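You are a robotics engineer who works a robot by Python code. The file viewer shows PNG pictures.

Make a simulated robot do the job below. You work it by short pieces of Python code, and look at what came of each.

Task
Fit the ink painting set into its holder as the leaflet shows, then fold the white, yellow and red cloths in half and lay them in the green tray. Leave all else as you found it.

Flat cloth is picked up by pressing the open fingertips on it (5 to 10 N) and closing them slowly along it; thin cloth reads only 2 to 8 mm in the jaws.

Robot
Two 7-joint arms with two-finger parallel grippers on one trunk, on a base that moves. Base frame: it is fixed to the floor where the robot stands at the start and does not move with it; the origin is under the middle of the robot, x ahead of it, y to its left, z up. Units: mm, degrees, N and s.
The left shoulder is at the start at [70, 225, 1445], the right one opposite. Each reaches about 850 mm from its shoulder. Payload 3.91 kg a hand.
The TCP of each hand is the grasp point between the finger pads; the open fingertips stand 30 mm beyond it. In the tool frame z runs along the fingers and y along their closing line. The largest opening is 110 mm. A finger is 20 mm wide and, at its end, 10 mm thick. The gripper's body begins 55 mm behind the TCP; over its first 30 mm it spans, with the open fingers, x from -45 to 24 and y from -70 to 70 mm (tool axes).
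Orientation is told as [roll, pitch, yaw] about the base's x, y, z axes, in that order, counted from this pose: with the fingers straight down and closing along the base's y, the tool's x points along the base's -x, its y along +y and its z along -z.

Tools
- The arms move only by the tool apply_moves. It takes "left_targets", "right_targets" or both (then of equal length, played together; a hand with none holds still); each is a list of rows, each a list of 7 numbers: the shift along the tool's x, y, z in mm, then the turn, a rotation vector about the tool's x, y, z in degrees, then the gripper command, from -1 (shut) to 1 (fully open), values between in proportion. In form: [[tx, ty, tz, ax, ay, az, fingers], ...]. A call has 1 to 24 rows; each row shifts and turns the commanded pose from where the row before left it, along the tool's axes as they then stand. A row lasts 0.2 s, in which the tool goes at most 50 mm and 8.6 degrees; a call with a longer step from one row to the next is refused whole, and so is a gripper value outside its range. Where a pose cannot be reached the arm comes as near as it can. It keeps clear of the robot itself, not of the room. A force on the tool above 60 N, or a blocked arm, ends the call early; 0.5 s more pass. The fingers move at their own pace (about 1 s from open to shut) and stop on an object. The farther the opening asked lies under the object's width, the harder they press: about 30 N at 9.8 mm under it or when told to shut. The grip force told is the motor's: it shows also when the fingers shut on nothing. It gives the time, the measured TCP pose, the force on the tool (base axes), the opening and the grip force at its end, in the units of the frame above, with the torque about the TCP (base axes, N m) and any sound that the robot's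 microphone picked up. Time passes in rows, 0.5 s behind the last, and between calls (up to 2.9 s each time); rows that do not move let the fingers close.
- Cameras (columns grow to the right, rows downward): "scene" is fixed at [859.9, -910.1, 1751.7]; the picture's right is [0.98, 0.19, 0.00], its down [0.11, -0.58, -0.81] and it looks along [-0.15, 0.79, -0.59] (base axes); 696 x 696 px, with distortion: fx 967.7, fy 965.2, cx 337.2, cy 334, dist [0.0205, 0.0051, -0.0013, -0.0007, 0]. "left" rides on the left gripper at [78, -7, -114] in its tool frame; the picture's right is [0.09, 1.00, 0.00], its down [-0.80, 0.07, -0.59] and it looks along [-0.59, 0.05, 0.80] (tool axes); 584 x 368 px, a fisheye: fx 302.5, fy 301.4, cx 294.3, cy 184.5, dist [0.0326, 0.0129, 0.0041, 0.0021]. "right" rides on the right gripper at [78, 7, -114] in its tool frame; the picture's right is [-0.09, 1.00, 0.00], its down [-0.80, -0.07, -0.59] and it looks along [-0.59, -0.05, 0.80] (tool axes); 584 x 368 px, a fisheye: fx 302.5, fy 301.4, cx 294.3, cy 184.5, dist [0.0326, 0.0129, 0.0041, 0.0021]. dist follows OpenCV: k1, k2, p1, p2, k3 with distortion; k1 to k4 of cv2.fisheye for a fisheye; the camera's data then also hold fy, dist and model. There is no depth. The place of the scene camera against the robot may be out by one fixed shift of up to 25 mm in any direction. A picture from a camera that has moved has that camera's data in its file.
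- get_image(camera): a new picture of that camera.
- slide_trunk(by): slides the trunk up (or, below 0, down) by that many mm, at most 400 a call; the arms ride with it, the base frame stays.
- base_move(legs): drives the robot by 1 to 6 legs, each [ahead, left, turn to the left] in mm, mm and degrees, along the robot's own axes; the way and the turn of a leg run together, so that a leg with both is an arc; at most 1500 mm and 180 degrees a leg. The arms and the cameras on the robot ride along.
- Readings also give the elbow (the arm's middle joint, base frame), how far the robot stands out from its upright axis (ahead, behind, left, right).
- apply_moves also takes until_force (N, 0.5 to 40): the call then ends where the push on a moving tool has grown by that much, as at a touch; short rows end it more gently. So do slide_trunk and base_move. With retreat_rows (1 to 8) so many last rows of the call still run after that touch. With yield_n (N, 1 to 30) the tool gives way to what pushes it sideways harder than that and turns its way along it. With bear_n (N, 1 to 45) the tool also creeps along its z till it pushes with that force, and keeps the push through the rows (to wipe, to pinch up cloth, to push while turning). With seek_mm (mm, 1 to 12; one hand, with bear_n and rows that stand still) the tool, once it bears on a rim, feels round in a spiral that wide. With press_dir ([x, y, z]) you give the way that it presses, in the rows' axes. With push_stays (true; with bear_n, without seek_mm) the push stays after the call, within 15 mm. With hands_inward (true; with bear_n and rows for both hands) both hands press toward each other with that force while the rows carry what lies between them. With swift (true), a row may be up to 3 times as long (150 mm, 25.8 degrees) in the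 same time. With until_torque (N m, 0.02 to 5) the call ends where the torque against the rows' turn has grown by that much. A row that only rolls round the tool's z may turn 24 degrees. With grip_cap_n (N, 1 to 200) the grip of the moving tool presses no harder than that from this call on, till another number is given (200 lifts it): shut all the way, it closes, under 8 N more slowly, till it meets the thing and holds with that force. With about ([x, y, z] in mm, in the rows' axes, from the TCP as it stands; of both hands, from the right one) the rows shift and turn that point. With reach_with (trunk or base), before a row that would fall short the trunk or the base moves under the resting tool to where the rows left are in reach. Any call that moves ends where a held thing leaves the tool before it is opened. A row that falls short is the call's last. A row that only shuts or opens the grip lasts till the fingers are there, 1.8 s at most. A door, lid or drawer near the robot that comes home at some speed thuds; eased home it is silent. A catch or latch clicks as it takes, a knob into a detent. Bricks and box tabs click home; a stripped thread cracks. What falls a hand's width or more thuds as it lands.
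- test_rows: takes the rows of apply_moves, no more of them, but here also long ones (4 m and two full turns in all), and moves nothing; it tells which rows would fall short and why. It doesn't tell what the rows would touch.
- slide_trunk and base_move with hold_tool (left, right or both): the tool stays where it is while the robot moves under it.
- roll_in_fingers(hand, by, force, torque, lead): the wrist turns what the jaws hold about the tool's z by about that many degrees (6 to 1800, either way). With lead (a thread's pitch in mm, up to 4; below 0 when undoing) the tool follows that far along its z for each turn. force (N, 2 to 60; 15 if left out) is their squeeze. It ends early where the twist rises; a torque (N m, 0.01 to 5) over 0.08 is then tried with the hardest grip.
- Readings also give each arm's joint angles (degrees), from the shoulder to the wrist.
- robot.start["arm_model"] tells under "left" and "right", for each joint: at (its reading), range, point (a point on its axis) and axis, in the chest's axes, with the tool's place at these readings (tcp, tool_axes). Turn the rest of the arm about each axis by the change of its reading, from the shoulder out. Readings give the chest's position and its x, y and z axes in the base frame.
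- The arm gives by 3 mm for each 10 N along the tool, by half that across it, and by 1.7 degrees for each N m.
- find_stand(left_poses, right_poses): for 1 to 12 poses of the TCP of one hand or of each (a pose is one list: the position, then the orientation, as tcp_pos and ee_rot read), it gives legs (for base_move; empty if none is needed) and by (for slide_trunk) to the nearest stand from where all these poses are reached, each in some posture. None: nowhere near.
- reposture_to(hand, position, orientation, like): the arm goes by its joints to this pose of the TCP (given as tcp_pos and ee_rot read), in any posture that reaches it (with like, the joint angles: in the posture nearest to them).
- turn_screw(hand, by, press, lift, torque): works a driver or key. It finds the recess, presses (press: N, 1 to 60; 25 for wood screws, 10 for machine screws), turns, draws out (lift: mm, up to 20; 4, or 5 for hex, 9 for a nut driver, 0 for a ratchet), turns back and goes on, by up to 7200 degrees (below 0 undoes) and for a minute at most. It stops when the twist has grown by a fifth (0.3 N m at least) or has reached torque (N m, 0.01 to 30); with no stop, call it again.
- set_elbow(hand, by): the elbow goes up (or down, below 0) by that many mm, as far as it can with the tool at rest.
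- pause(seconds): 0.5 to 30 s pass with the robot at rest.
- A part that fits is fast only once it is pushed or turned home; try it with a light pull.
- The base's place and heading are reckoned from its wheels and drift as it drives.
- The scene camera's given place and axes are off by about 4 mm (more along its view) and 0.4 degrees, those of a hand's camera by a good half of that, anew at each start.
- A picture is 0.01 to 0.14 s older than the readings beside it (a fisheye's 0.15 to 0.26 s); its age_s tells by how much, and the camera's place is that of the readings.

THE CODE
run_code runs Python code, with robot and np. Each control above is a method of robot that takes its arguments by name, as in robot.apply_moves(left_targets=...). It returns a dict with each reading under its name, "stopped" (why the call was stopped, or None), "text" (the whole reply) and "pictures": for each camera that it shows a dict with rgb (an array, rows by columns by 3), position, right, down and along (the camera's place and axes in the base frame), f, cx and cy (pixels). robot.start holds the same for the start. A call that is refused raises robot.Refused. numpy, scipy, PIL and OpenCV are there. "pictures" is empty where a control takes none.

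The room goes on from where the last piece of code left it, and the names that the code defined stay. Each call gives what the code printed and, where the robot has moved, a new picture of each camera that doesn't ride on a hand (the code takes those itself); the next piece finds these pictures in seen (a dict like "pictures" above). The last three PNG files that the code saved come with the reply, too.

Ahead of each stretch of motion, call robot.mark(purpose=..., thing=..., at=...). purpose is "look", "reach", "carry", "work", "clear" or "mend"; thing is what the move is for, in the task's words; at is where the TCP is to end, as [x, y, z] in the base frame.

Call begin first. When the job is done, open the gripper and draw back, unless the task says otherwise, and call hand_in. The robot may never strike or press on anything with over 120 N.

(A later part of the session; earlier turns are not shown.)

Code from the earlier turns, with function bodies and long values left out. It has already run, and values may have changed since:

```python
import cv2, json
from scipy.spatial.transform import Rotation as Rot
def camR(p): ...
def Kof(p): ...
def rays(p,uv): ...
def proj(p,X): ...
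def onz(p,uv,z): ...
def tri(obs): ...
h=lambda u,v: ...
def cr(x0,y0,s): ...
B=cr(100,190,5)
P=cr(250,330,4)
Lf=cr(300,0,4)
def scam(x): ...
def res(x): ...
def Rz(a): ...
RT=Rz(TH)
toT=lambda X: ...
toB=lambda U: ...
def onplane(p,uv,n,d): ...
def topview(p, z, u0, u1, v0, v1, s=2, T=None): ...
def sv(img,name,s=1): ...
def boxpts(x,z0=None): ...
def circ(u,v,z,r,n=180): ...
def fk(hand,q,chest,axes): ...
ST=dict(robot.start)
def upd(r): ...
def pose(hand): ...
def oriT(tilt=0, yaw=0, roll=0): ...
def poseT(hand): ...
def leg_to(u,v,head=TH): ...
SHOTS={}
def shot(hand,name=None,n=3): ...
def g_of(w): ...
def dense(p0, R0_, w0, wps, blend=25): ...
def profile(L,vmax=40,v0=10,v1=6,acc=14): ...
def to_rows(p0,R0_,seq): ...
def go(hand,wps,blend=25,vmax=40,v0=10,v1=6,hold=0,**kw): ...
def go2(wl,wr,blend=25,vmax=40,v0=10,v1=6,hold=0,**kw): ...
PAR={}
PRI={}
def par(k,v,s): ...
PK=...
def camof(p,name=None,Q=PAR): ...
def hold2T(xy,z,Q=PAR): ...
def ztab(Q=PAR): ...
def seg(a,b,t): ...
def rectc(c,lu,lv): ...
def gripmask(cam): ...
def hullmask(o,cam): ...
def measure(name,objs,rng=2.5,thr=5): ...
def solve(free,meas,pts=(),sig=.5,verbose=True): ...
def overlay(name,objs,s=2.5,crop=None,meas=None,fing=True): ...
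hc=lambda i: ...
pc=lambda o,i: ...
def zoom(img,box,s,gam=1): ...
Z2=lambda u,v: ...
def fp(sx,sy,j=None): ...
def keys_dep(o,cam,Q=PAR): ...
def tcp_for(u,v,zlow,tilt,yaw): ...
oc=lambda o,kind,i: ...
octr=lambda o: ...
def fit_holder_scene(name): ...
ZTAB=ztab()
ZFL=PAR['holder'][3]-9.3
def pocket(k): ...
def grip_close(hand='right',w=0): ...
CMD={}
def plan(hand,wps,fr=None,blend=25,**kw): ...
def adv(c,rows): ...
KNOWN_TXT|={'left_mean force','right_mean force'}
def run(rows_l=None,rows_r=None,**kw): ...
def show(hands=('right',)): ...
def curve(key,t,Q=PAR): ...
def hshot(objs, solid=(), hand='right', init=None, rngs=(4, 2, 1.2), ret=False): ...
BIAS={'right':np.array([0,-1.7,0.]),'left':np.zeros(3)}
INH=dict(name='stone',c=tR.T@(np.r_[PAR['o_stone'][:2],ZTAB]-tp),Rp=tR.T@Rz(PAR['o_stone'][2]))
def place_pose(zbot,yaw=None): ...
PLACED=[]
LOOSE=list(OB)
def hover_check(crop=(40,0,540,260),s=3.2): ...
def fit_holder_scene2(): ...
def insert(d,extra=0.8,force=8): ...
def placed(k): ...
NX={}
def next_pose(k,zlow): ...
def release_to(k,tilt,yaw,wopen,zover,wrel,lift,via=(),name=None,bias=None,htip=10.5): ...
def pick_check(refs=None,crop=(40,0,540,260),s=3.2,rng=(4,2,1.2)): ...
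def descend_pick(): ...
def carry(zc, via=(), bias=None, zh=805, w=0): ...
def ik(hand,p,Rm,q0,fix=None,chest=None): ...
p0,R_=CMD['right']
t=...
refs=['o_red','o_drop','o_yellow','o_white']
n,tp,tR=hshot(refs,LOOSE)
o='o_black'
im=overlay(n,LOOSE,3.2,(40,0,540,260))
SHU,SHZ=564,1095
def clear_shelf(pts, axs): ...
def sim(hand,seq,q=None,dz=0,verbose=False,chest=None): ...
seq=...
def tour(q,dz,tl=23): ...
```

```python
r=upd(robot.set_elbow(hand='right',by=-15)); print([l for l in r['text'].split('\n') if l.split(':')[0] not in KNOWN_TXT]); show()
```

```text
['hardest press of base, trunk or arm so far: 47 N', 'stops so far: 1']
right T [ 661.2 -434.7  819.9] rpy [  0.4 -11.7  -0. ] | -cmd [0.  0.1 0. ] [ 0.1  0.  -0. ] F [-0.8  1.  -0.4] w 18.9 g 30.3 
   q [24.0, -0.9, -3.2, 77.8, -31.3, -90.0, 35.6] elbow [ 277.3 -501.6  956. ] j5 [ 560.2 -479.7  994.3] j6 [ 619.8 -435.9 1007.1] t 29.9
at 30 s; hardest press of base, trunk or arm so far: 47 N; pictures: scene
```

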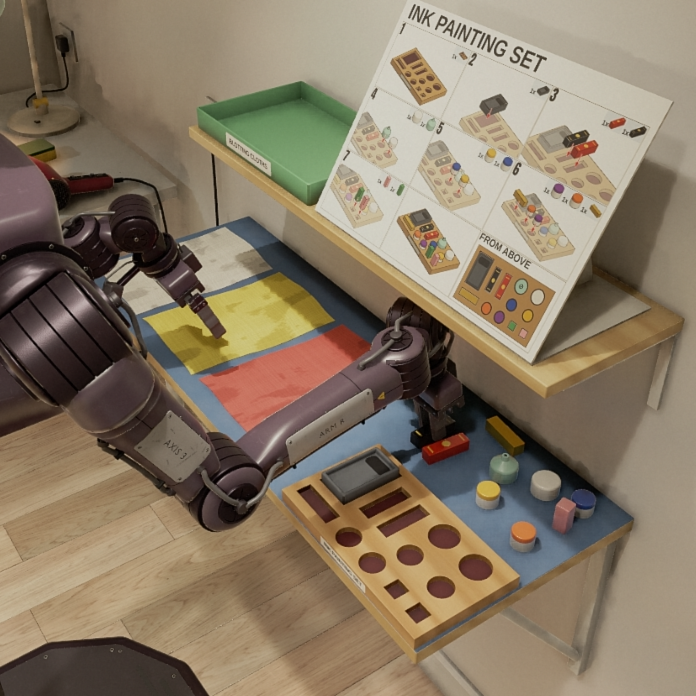

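```python
class Unsafe(Exception): pass
J6MIN=-96
def guard(hand,seq):
    o,q=sim(hand,seq); print('  sim',hand,o)
    if o['j6'][0]<J6MIN or o['shelf']<12 or max(map(abs,o['j5']))>72 or o['j4'][1]>139 or o['j4'][0]<25 or o['err']>1: raise Unsafe(str(o))
def go(hand,wps,blend=25,vmax=40,v0=10,v1=6,hold=0,chk=True,**kw):
    rows,seq,L=plan(hand,wps,blend=blend,vmax=vmax,v0=v0,v1=v1)
    if chk: guard(hand,seq)
    rows+=[[0,0,0,0,0,0,rows[-1][6]]]*hold
    r=run(**{('rows_l' if hand=='left' else 'rows_r'):rows},**kw)
    if r['stopped'] and 'until_force' not in kw: show((hand,)); raise Unsafe(r['stopped'])
    return r
KNOWN_TXT|={'hardest press of base, trunk or arm so far','stops so far'}
BIAS['right']=np.array([-.5,-1.7,-.7])
robot.mark(purpose='mend',thing='black ink stick, gripped anew after it slid in the fingers',at=ST['right_tcp_pos'])
grip_close('right',28)
NX.update(k='black',tilt=22,yaw=0.,htip=10.3)
pg,Rg=next_pose('black',ZTAB+10.3)
go('right',[(pg,Rg,None)],vmax=20,v0=14,v1=10,hold=2); show()
n=pick_check(['o_red','o_drop','o_yellow','o_white','o_black'])
cp,cR=CMD['right']; tp=cp+BIAS['right']; tR=NX['dR']@cR
c=tR.T@(np.r_[PAR['o_black'][:2],ZTAB]-tp); print(c,'tip low',(tp+tR@[10,0,30])[2]-ZTAB)
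```

```text
sim right {'j6': (-88.0, -80.0), 'j4': (79.0, 86.0), 'j5': (-31.0, -29.0), 'j7': (37.0, 40.0), 'shelf': 52, 'err': 0.0}
right T [ 657.9 -435.   822.4] rpy [  0.2 -21.7   0. ] | -cmd [ 0.5  0.2 -0.6] [0.2 0.3 0.1] F [-0.4  1.  -0.4] w 27.9 g 0.0 
   q [18.1, 5.4, -9.9, 86.5, -28.7, -80.7, 39.6] elbow [ 249.8 -532.1  944. ] j5 [ 527.4 -482.6  990.3] j6 [ 584.8 -435.4 1000.4] t 31.7
{'r16': (145, 0.41)}
r16 true-cmd [0.74, -2.1, -2.59] [-0.02, -0.24, -0.13]
{'r16': (40, 0.31)}
black [665.49, -436.49, -0.26, 68.65, 18.88, 18.94] changed [-0.78, 0.37, 0.06, -0.0, -0.08, -0.04]
[ 8.3  0.8 39.8] tip low 8.422476550744705
at 32 s; hardest press of base, trunk or arm so far: 47 N; pictures: scene, a.png
```

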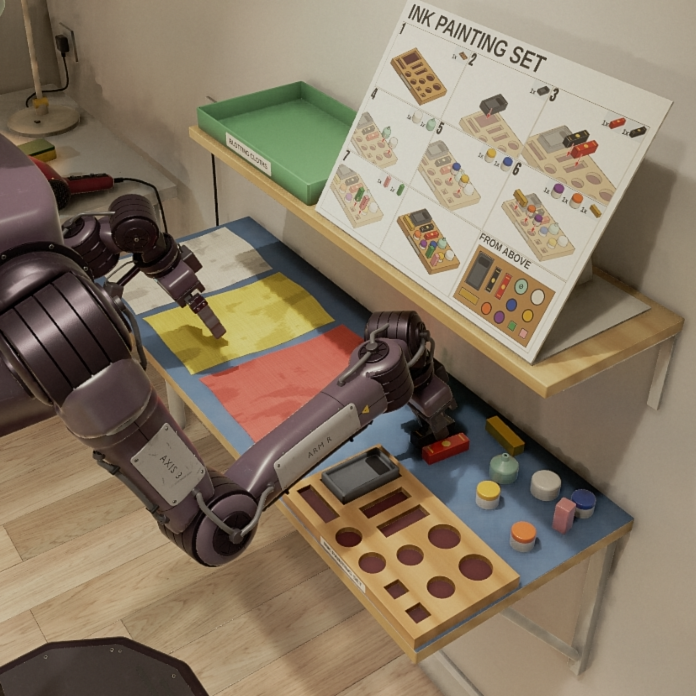

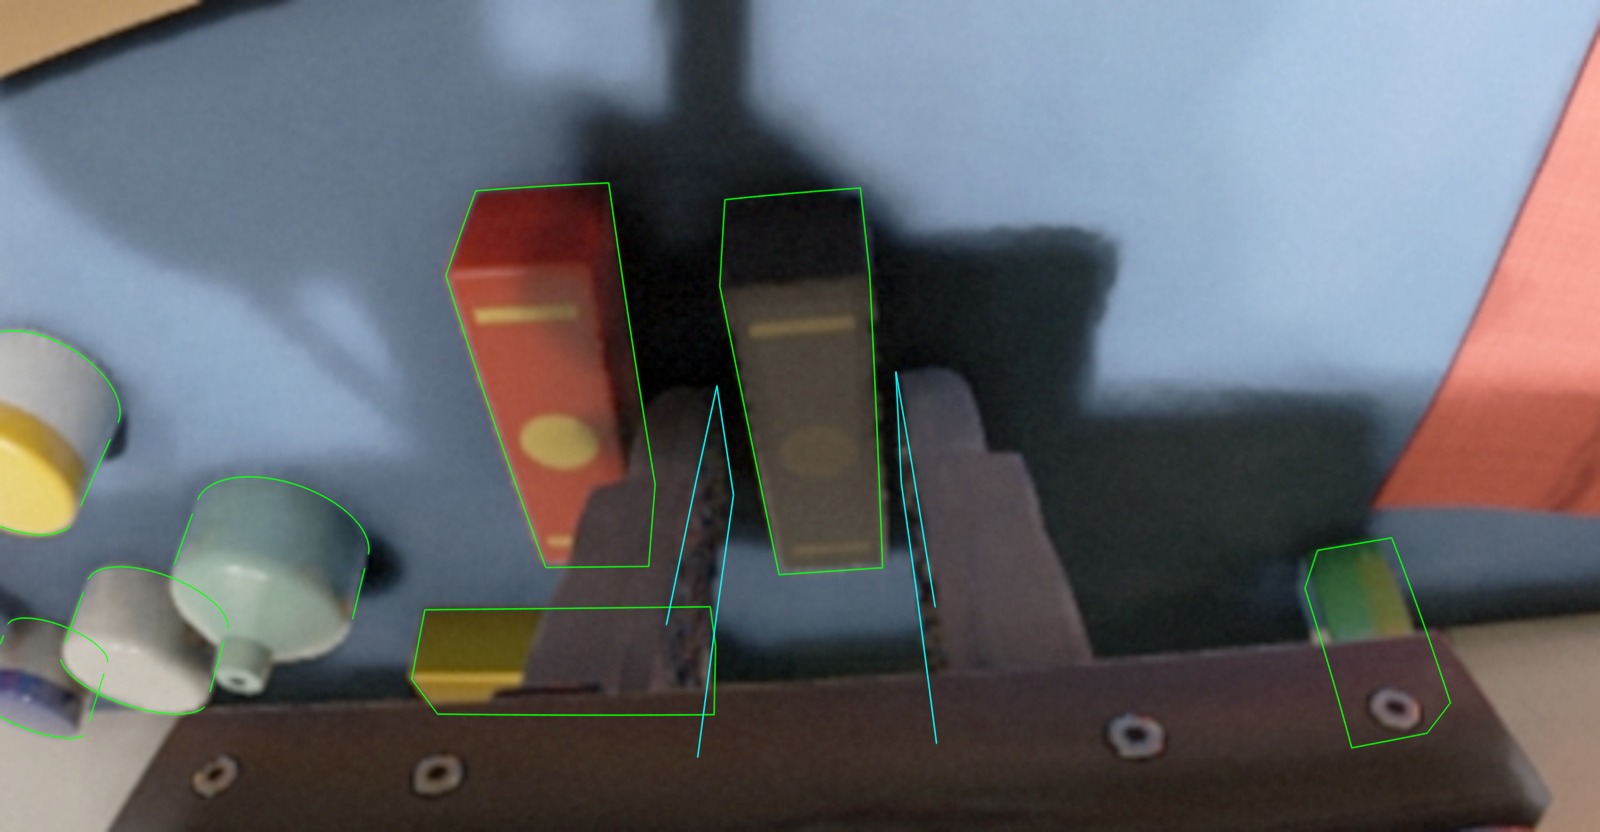

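```python
def scene_mask(cam,hands=('right',)):
    m=np.zeros((696,696),np.uint8)
    for hd in hands:
        pts,axs,tcp,Rt=fk(hd,ST[hd+'_joint angles'],ST['chest position'],ST['chest axes']); tp,tR=pose(hd)
        chain=[pts[1],pts[3],pts[4],pts[5],tp-tR[:,2]*120]
        for a,b,rr in zip(chain[:-1],chain[1:],(62,52,50,42)):
            for t in np.linspace(0,1,12):
                X=a+(b-a)*t; uv=proj(cam,X)[0]; cv2.circle(m,tuple(np.round(uv).astype(int).tolist()),int(rr*968/((X-cam['position'])@cam['along'])),1,-1)
        w=ST[hd+'_gripper_width']/2
        bxs=[[[x,y,z] for x in (-27,27) for y in (-72,72) for z in (-110,-52)],[[x,y,z] for x in (0,92) for y in (-22,22) for z in (-130,-98)]]
        for s_ in (-1,1): bxs+=[[[x,s_*y,z] for x in (-11,11) for y in (w-1,w+11) for z in (0,31)],[[x,s_*y,z] for x in (-12,12) for y in (w-1,w+19) for z in (-60,14)]]
        for bx in bxs: cv2.fillConvexPoly(m,cv2.convexHull(proj(cam,tp+np.array(bx)@tR.T).astype(np.int32)),1)
    return cv2.dilate(m,np.ones((3,3),np.uint8))
def fit_holder_scene2():
    shot('scene','sx',4); SHOTS['sx']['mask']=scene_mask(camof(SHOTS['sx']))
    SHOTS['sx']['solid']=['in_'+q for q in PLACED]+(['o_h_'+INH['name']] if INH and 'o_h_'+INH['name'] in PAR else [])
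    old=PAR['holder'].copy(); PRI['holder']=(old.copy(),np.array([3,3,1,.02]))
    mm=measure('sx',['holder']+['pk_'+q for q in PK if q not in PLACED],2)
    solve(['holder'],mm); print('holder',PAR['holder'].round(2).tolist(),'moved',(PAR['holder']-old).round(2).tolist())
def hover_check(crop=(40,0,540,260),s=3.2):
    k=INH['name']; cp,cR=CMD['right']; hk='o_h_'+k
    def seth(tp,tR):
        c=tp+tR@INH['c']; Rp=tR@INH['Rp']; x=PAR['o_'+k].copy(); x[:2]=c[:2]
        if len(x)==6: x[2]=np.degrees(np.arctan2(Rp[1,0],Rp[0,0]))
        par(hk,x,[1.5,1,1,.1,.1,.1] if len(x)==6 else [1.5,1,.2,.2]); par('hz',[c[2]],[.8]); return c,x
    seth(cp+BIAS['right'],cR)
    pks=['holder']+['pk_'+q for q in PK if q not in PLACED]
    fit_holder_scene2()
    n,tp,tR=hshot(pks,[hk]+['in_'+q for q in PLACED])
    c,x=seth(tp,tR); tgt=pocket(k)
    print('by grip: part-pocket',(c[:2]-tgt[:2]).round(2).tolist(),'bottom over rim',round(c[2]-PAR['holder'][3],2),'yaw',round(x[2]-PAR['holder'][2],2) if len(x)==6 else '')
    SHOTS[n]['solid']=[]; SHOTS['sx']['solid']=[]
    for rg in (2,1.2):
        mm=measure(n,[hk],rg,3)+measure('sx',[hk],rg*.7,4)
        if mm: solve([hk,'hz'],mm,verbose=rg<2)
    print('by edges: part-pocket',(PAR[hk][:2]-tgt[:2]).round(2).tolist(),'bottom over rim',round(PAR['hz'][0]-PAR['holder'][3],2),PAR[hk][2:])
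    im=overlay(n,pks+[hk],s,crop,fing=False); sv((255*(im/255.)**.75).astype(np.uint8),'a.png')
    uv=proj(camof(SHOTS['sx']),toB(c))[0].astype(int); im=overlay('sx',[hk,'pk_'+k],9,(uv[0]-50,uv[1]-45,uv[0]+50,uv[1]+30)); sv((255*(im/255.)**.75).astype(np.uint8),'b.png')
    BIAS['right']=tp-cp
    return tgt[:2]-c[:2],tgt[:2]-PAR[hk][:2],n
BIAS['right']=np.array([-.3,-2.,-1.3]); tp=cp+BIAS['right']
c=cR.T@(np.r_[665.8,-436.6,ZTAB]-tp); c[1]=0; INH.update(name='black',c=c,Rp=cR.T@Rz(0)); print(c)
carry(815,bias=[0,-1.2,-.5])
d1,d2,n=hover_check()
```

```text
[ 7.4  0.  41.5]
grip 18.9 30.5
  sim right {'j6': (-90.0, -82.0), 'j4': (87.0, 121.0), 'j5': (-41.0, -29.0), 'j7': (27.0, 39.0), 'shelf': 21, 'err': 0.0}
right T [ 507.4 -517.8  846.1] rpy [  0.4 -22.   -0.5] | -cmd [-0.4  0.  -0.7] [ 0.4 -0.  -0. ] F [-1.5  0.7 -0.1] w 18.9 g 29.9 
   q [-10.1, -6.6, 13.7, 121.0, -39.4, -87.5, 25.7] elbow [ 103.8 -481.   924. ] j5 [ 369.4 -550.8 1000.9] j6 [ 433.4 -518.8 1023.6] t 34.8
{'sx': (219, 1.18)}
holder [496.58, -567.06, -0.47, 800.0] moved [0.06, -0.47, -0.16, -0.0]
{'r17': (64, 0.68)}
r17 true-cmd [-2.03, -0.02, 0.35] [0.07, 0.21, -0.06]
by grip: part-pocket [-2.38, 1.75] bottom over rim 5.82 yaw 0.1
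{'r17': (19, 0.24), 'sx': (18, 0.39)}
by edges: part-pocket [-0.7, 1.76] bottom over rim 4.76 [-1.1 68.6 18.9 18.9]
at 35 s; hardest press of base, trunk or arm so far: 47 N; pictures: scene, a.png, b.png
```

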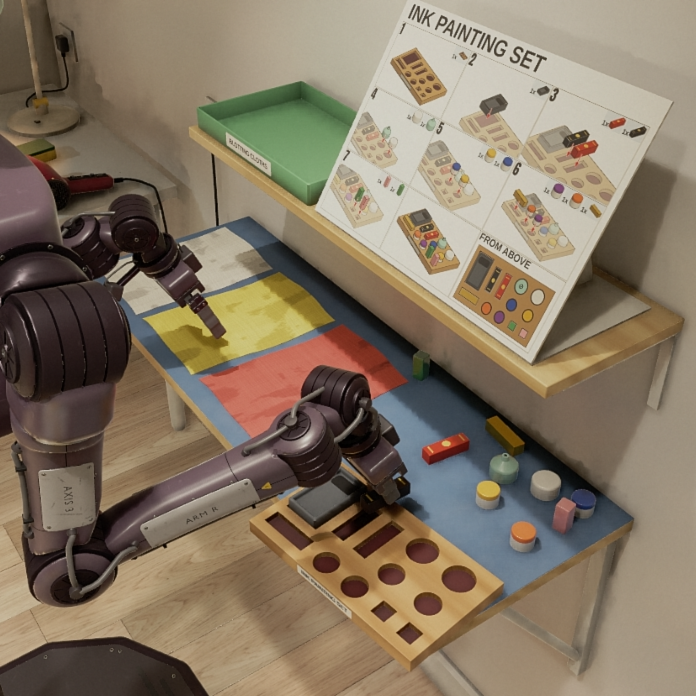

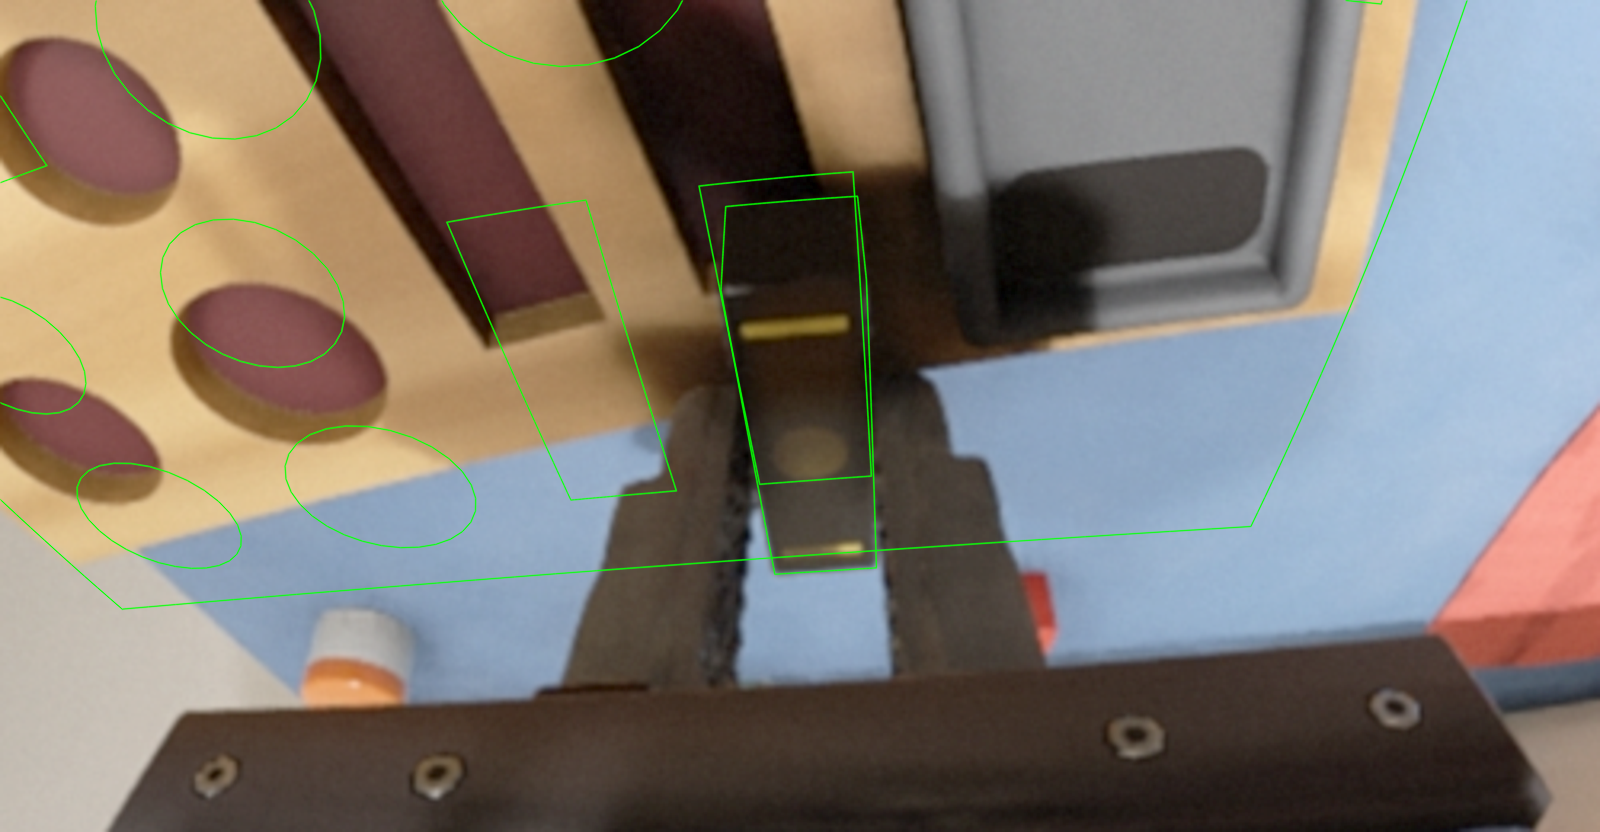

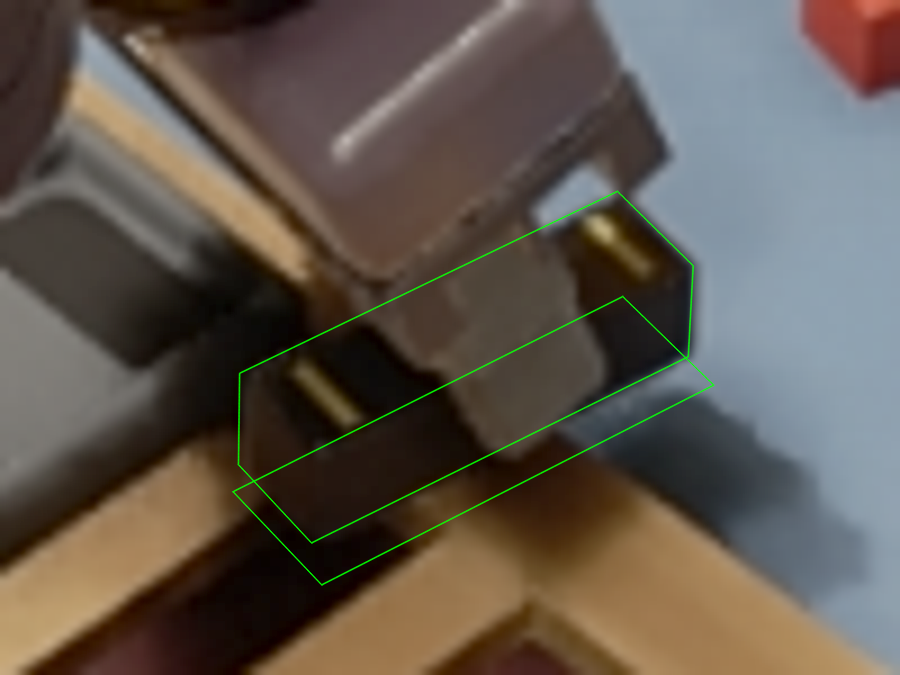

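```python
print(ST['text'])
sv(zoom(SHOTS['sx']['rgb'],(235,450,535,690),5),'a.png')
```

```text
time_s: 34.8
left_tcp_pos: [374.7, 289.6, 890.5]
left_ee_rot: [-0.2, -24.9, 46.2]
left_ft_force: [0.4, -0.6, 1.4]
left_mean force: [0.45, -0.84, 1.42]
left_moment: [-0.18, 0.16, -0.08]
left_gripper_width: 110.1
left_grip_force: 0.0
left_joint angles: [-17.2, -7.2, 6.7, 133.0, -30.9, -90.4, 20.2]
left_elbow: [112.0, -23.0, 931.0]
right_tcp_pos: [724.9, 7.8, 846.1]
right_ee_rot: [0.4, -22.0, 45.7]
right_ft_force: [-1.6, -0.6, -0.1]
right_mean force: [-1.18, -0.03, -0.55]
right_moment: [0.11, -0.22, -0.14]
right_gripper_width: 18.9
right_grip_force: 29.9
right_joint angles: [-10.1, -6.6, 13.7, 121.0, -39.4, -87.5, 25.7]
right_elbow: [419.0, -258.0, 924.0]
right joints allow a turn about the tool's z of: [230.0, -70.0]
trunk travel left (down, up): [-717.0, 223.0]
robot x, y, heading: [250.7, -153.1, 47.2]
stands out: [460.0, 260.0, 290.0, 320.0]
chest position: [252.3, -150.2, 1221.6]
chest axes: [[0.6791, 0.734, -0.0021], [-0.734, 0.6791, 0.0001], [0.0015, 0.0015, 1.0]]
hardest press of base, trunk or arm so far: 47 N
stops so far: 1
at 35 s; hardest press of base, trunk or arm so far: 47 N; pictures: a.png
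```

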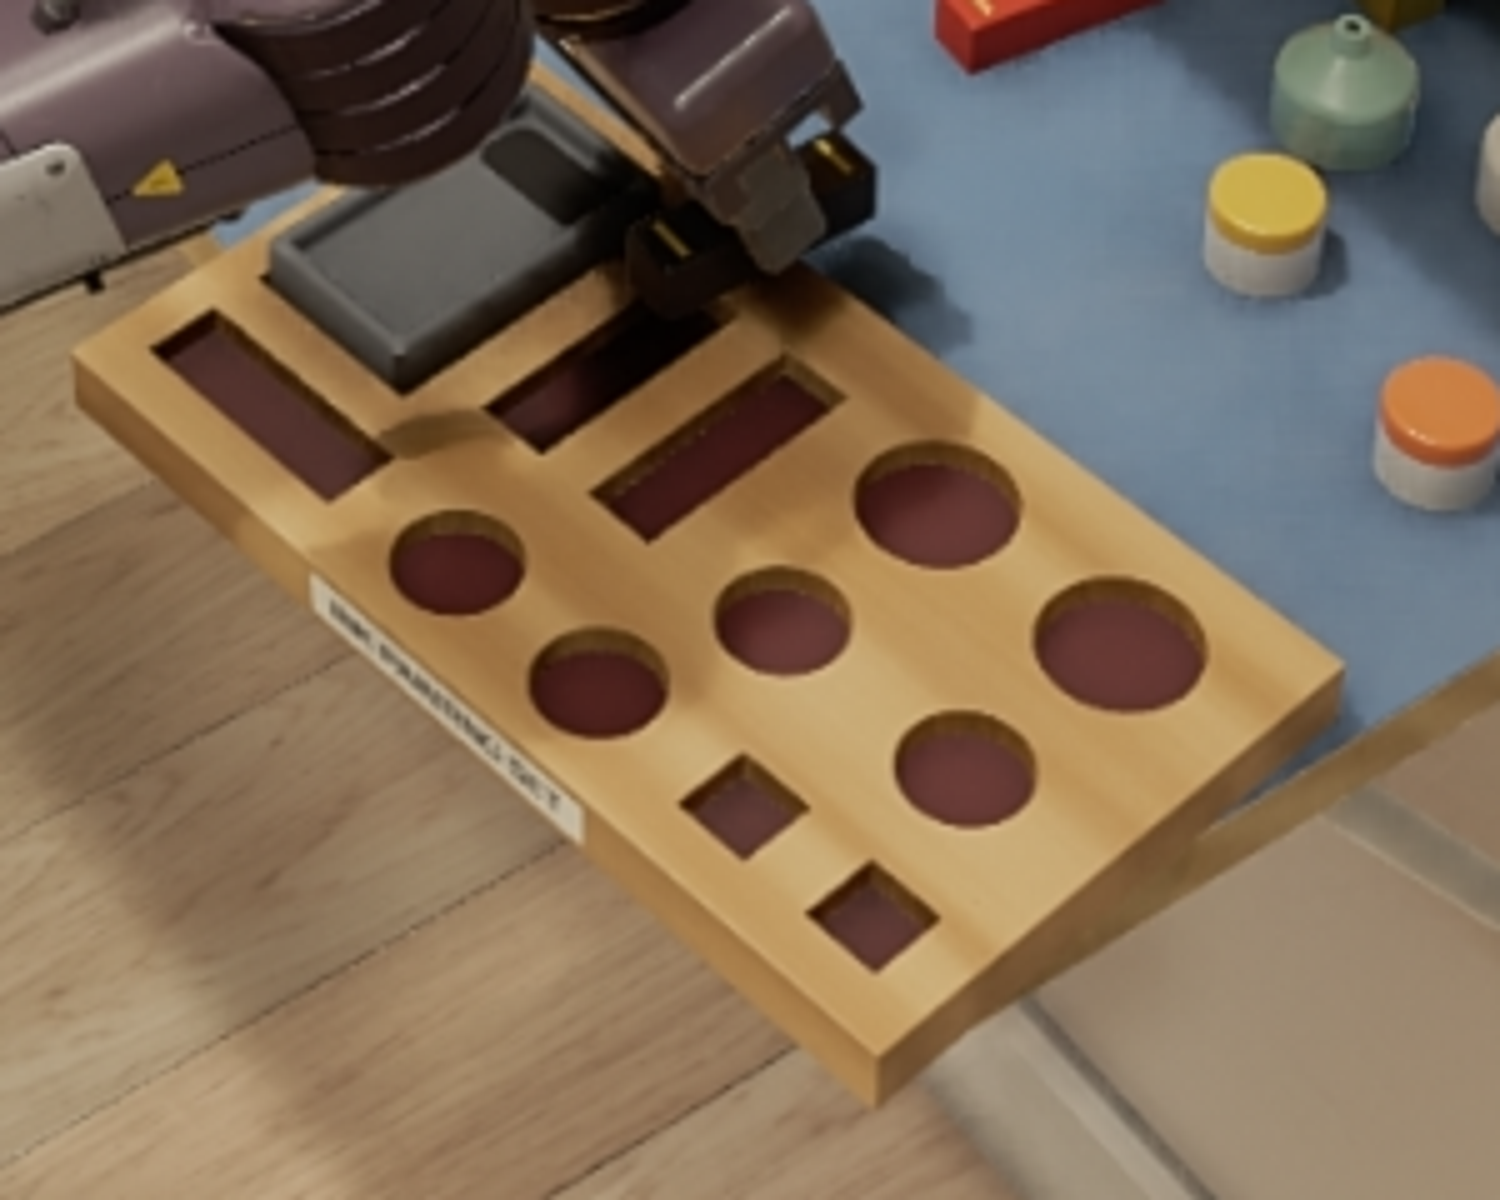

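```python
b5=cr(235,450,5)
PRI['holder']=(PAR['holder'].copy(),np.array([200,200,30,.02]))
solve(['holder'],[],[('sx',hc(1),b5(878,1060),.5),('sx',hc(0),b5(72,352),.5),('sx',hc(2),b5(1345,665),.5)]); print(PAR['holder'])
def sync_placed():
    for k in PLACED:
        PAR['in_'+k][:2]=pocket(k)[:2]
        if len(PAR['in_'+k])==6: PAR['in_'+k][2]=PAR['holder'][2]
        PRI['in_'+k]=(PAR['in_'+k].copy(),PRI['in_'+k][1])
sync_placed(); BIAS['right']=np.array([0,-1.2,-.5])
d1,d2,n=hover_check()
sync_placed(); PRI['in_stone']=(PAR['in_stone'].copy(),np.array([2,2,2,.2,.2,3]))
SHOTS[n]['solid']=['o_h_black']; SHOTS['sx']['solid']=['o_h_black']
for rg in (3,1.5): solve(['in_stone'],measure(n,['in_stone'],rg)+measure('sx',['in_stone'],1.5))
print(PAR['in_stone'],pocket('stone'),pocket('black'))
sv(overlay('sx',['in_stone','holder'],9,(270,450,390,550)),'c.png')
print('table edges',toT(onz(camof(SHOTS['s0']),[P(665,1293),P(1533,752),B(100,668),B(745,131)],ZTAB)))
print('shelf',toT(onplane(camof(SHOTS['s0']),Lf(1535,1272),RT[:,0],toT(onz(camof(SHOTS['s0']),P(1533,752),ZTAB))[0,0])))
```

```text
{}
[ 452.2 -577.2    8.   800. ]
{'sx': (549, 0.09)}
holder [452.33, -576.81, 8.1, 800.0] moved [0.13, 0.42, 0.05, 0.0]
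{'r18': (234, 0.23)}
r18 true-cmd [-0.9, -0.09, -0.72] [0.32, 0.04, -0.09]
by grip: part-pocket [50.41, 9.15] bottom over rim 4.77 yaw -8.49
{'r18': (21, 0.28), 'sx': (18, 0.17)}
by edges: part-pocket [51.34, 9.16] bottom over rim 4.21 [-1.1 68.6 18.9 18.9]
{'r18': (48, 0.16), 'sx': (8, 0.08)}
{'r18': (47, 0.13), 'sx': (11, 0.77)}
[ 457.2 -470.7    6.7   94.7   55.7   22. ] [ 457.  -470.7  800. ] [ 465.1 -526.9  800. ]
table edges [[ 412.8 -718.9  780.4]
 [ 784.1 -716.1  780.4]
 [ 407.1   99.1  780.4]
 [ 783.5  304.   780.4]]
shelf [[ 784.1 -716.8 1108.1]]
at 35 s; hardest press of base, trunk or arm so far: 47 N; pictures: a.png, b.png, c.png
```

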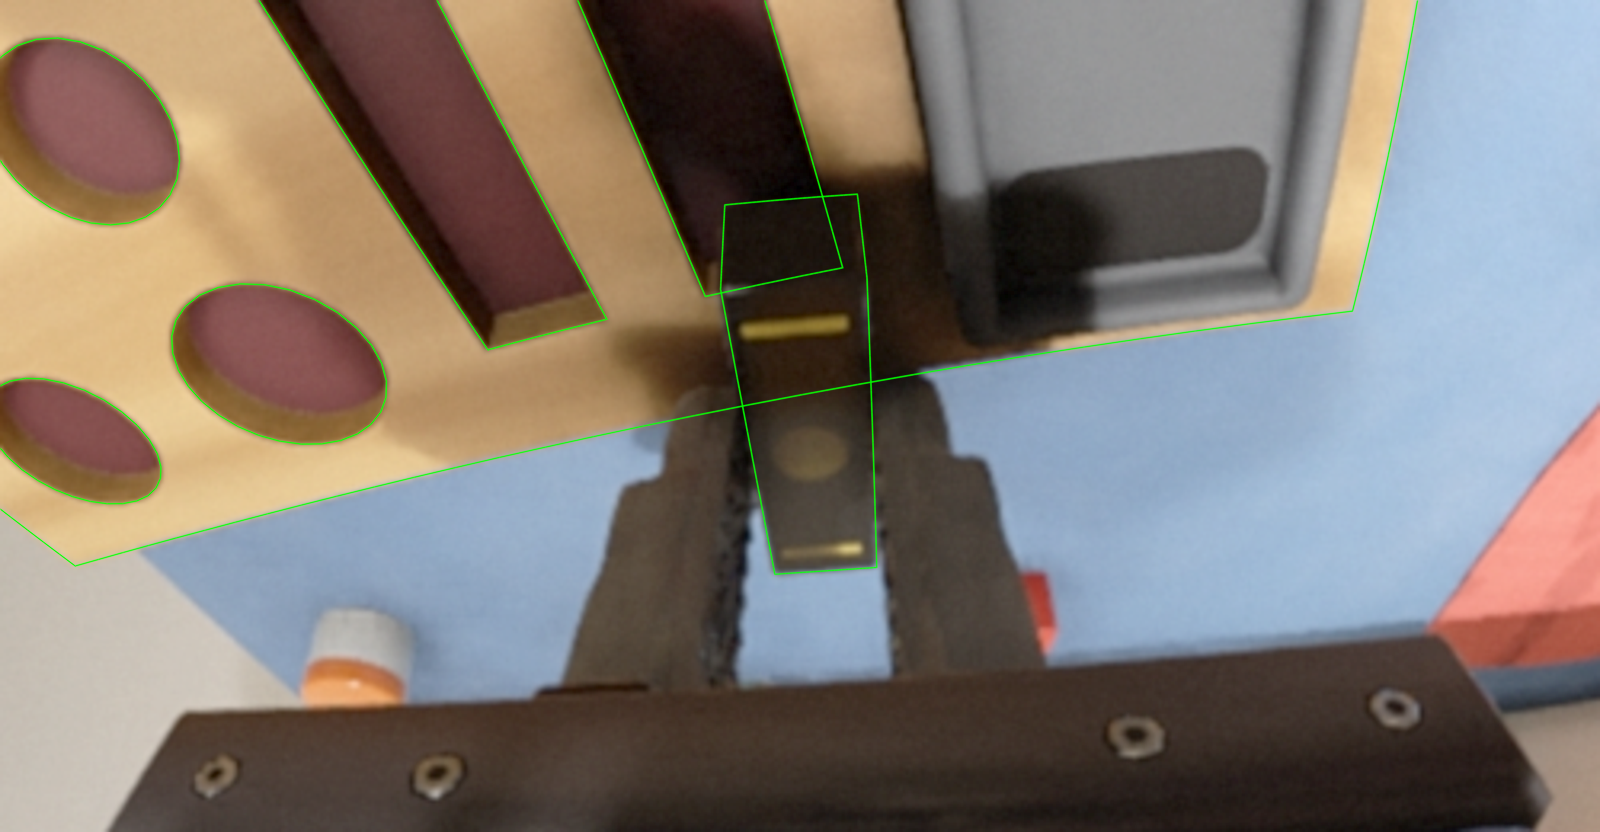

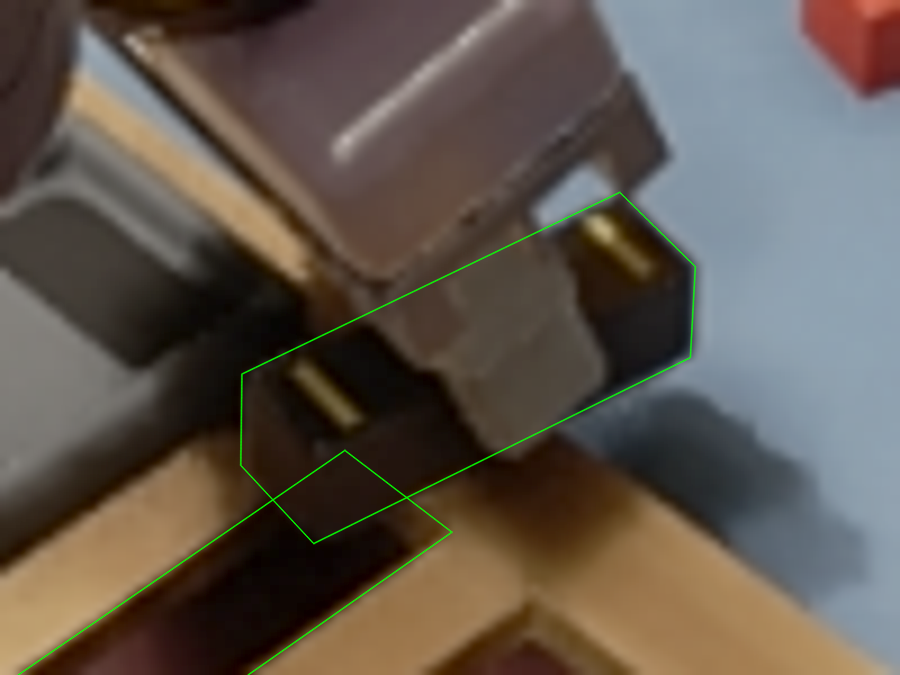

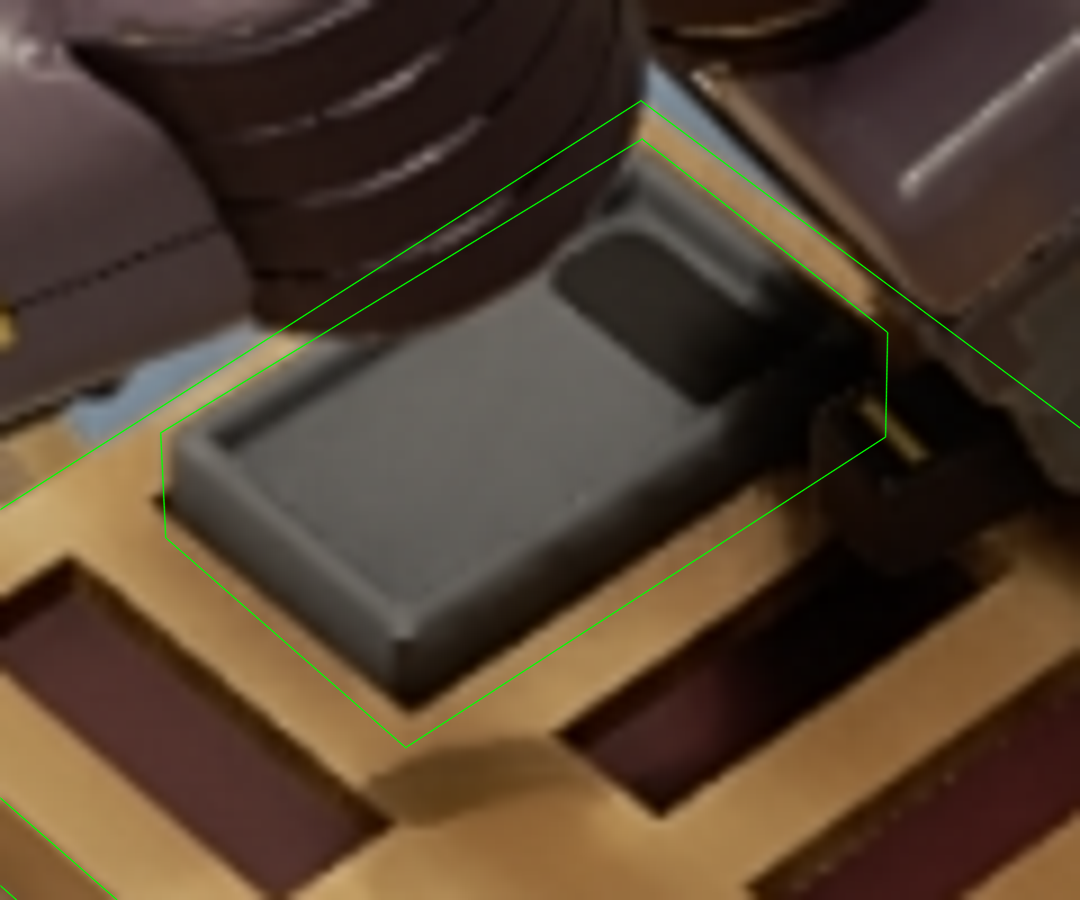

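```python
SHZ=1093
cp,cR=CMD['right']; tp=cp+BIAS['right']
INH['c']=INH['c']+cR.T@np.array([.5,0,-.3])
ph,Rh=place_pose(804.5)
robot.mark(purpose='carry',thing='black ink stick into its pocket in the holder',at=toB(place_pose(ZFL)[0]).tolist())
go('right',[((cp+ph)/2+[0,0,2],None,None),(ph,Rh,None)],vmax=25,hold=2); show()
d1,d2,n=hover_check()
```

```text
sim right {'j6': (-88.0, -87.0), 'j4': (122.0, 128.0), 'j5': (-47.0, -40.0), 'j7': (8.0, 26.0), 'shelf': 108, 'err': 0.0}
right T [ 457.1 -528.2  845.9] rpy [  0.4 -22.    7.6] | -cmd [ 0.2 -0.1 -0.9] [ 0.4  0.1 -0.4] F [-1.1 -0.  -0.3] w 18.9 g 30.2 
   q [-21.1, -9.0, 3.0, 129.7, 25.7, -86.2, -40.1] elbow [  48.9 -465.7  938. ] j5 [ 323.3 -498.7 1006.2] j6 [ 384.3 -539.1 1022.9] t 37.7
{'sx': (507, 0.1)}
holder [452.34, -576.81, 8.11, 800.0] moved [0.01, -0.0, 0.01, -0.0]
{'r19': (279, 0.15)}
r19 true-cmd [-0.02, 0.57, -0.89] [0.44, 0.08, -0.26]
by grip: part-pocket [0.84, 0.93] bottom over rim 4.34 yaw -0.27
{'r19': (20, 0.29), 'sx': (16, 0.53)}
by edges: part-pocket [1.61, 0.97] bottom over rim 3.74 [ 7.6 68.6 18.9 18.9]
at 38 s; hardest press of base, trunk or arm so far: 47 N; pictures: scene, a.png, b.png
```

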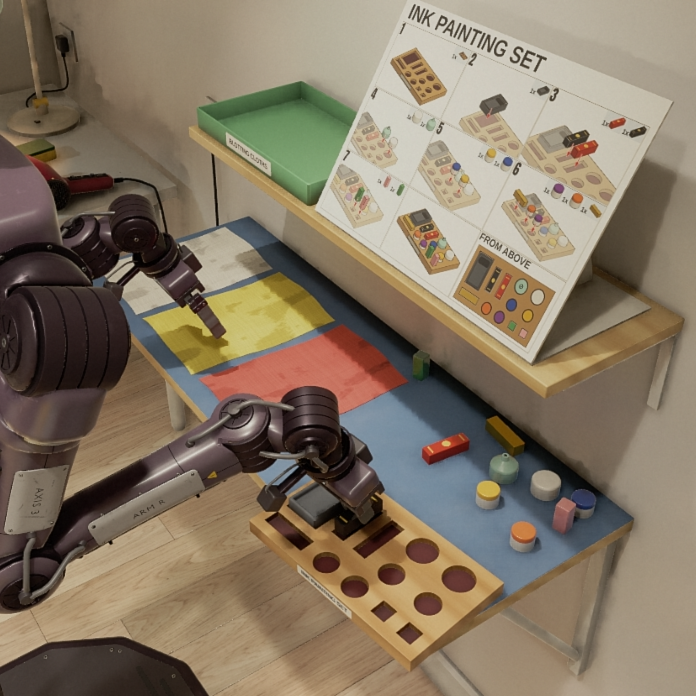

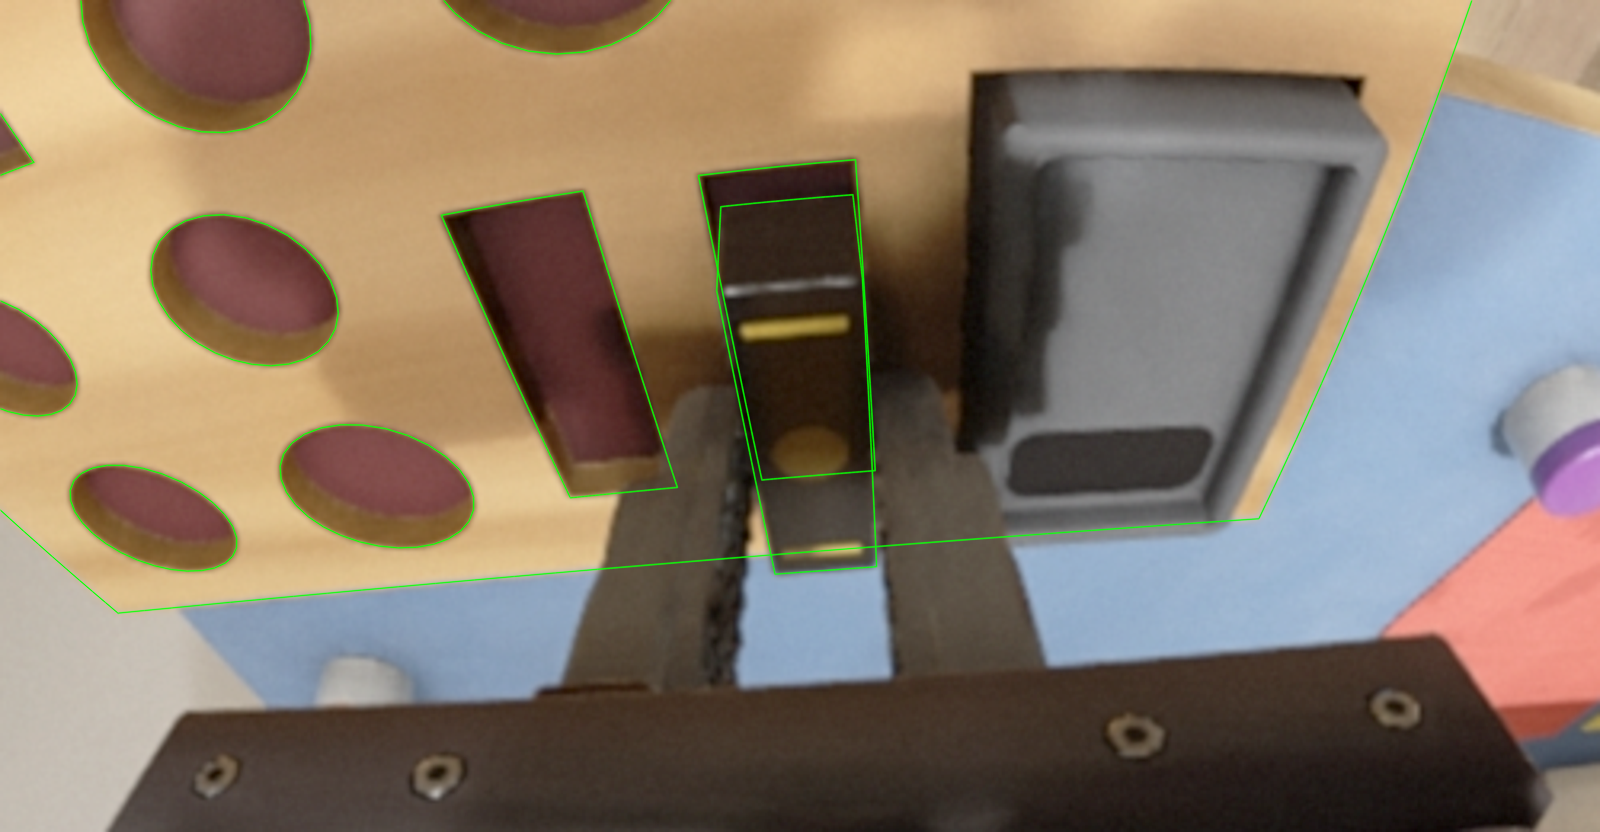

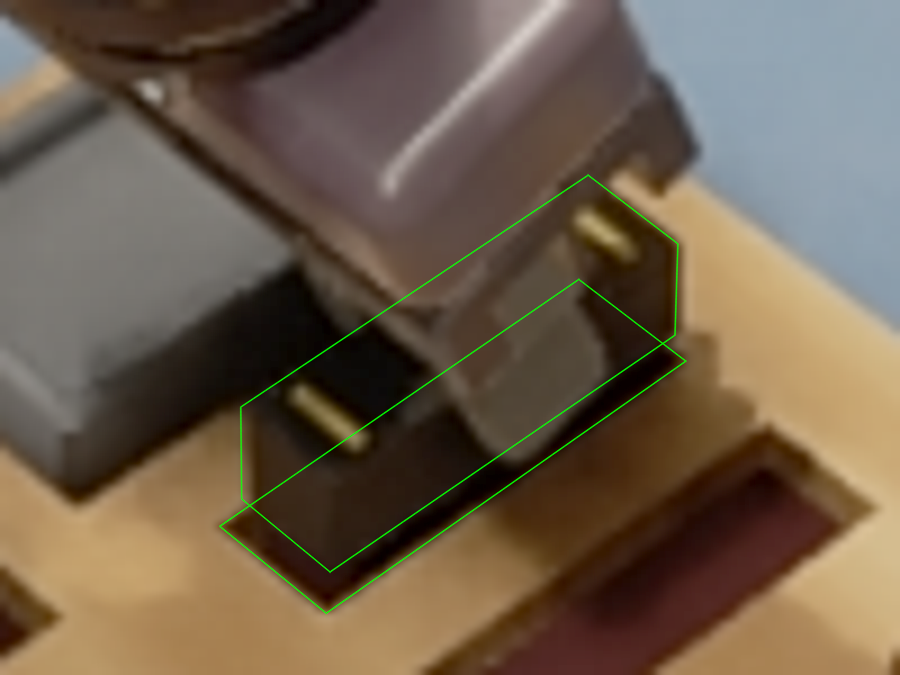

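```python
o,q=sim('right',[(np.array([482,-523,848.]),oriT(22,4)),(np.array([457,-528,846.]),oriT(22,8))],q=[-10.1,-6.6,13.7,121.0,-39.4,-87.5,25.7],verbose=True)
left=insert((d1+d2)/2,extra=0.3)
```

```text
[ 482. -523.  848.] [-12.7 -12.9  18.9 124.6 -43.5 -87.6  17.9] 124 0.0 elbow [  89.4 -449.9  930.9]
[ 457. -528.  846.] [-15.  -20.4  25.  128.  -47.3 -87.    9. ] 149 0.0 elbow [  79.2 -414.   942.6]
right T [ 455.4 -528.8  834.8] rpy [  0.5 -21.9   8. ] | -cmd [-0.2  0.3  2. ] [0.4 0.2 0.1] F [0.7 1.5 6.5] w 18.9 g 30.1 
   q [-18.6, -8.7, -0.4, 127.0, 47.6, -84.9, -59.3] elbow [  61.  -465.2  935. ] j5 [ 336.4 -481.9 1004.5] j6 [ 383.1 -540.2 1012.3] t 39.4
bottom over pocket floor 1.65
at 39 s; hardest press of base, trunk or arm so far: 47 N; pictures: scene
```

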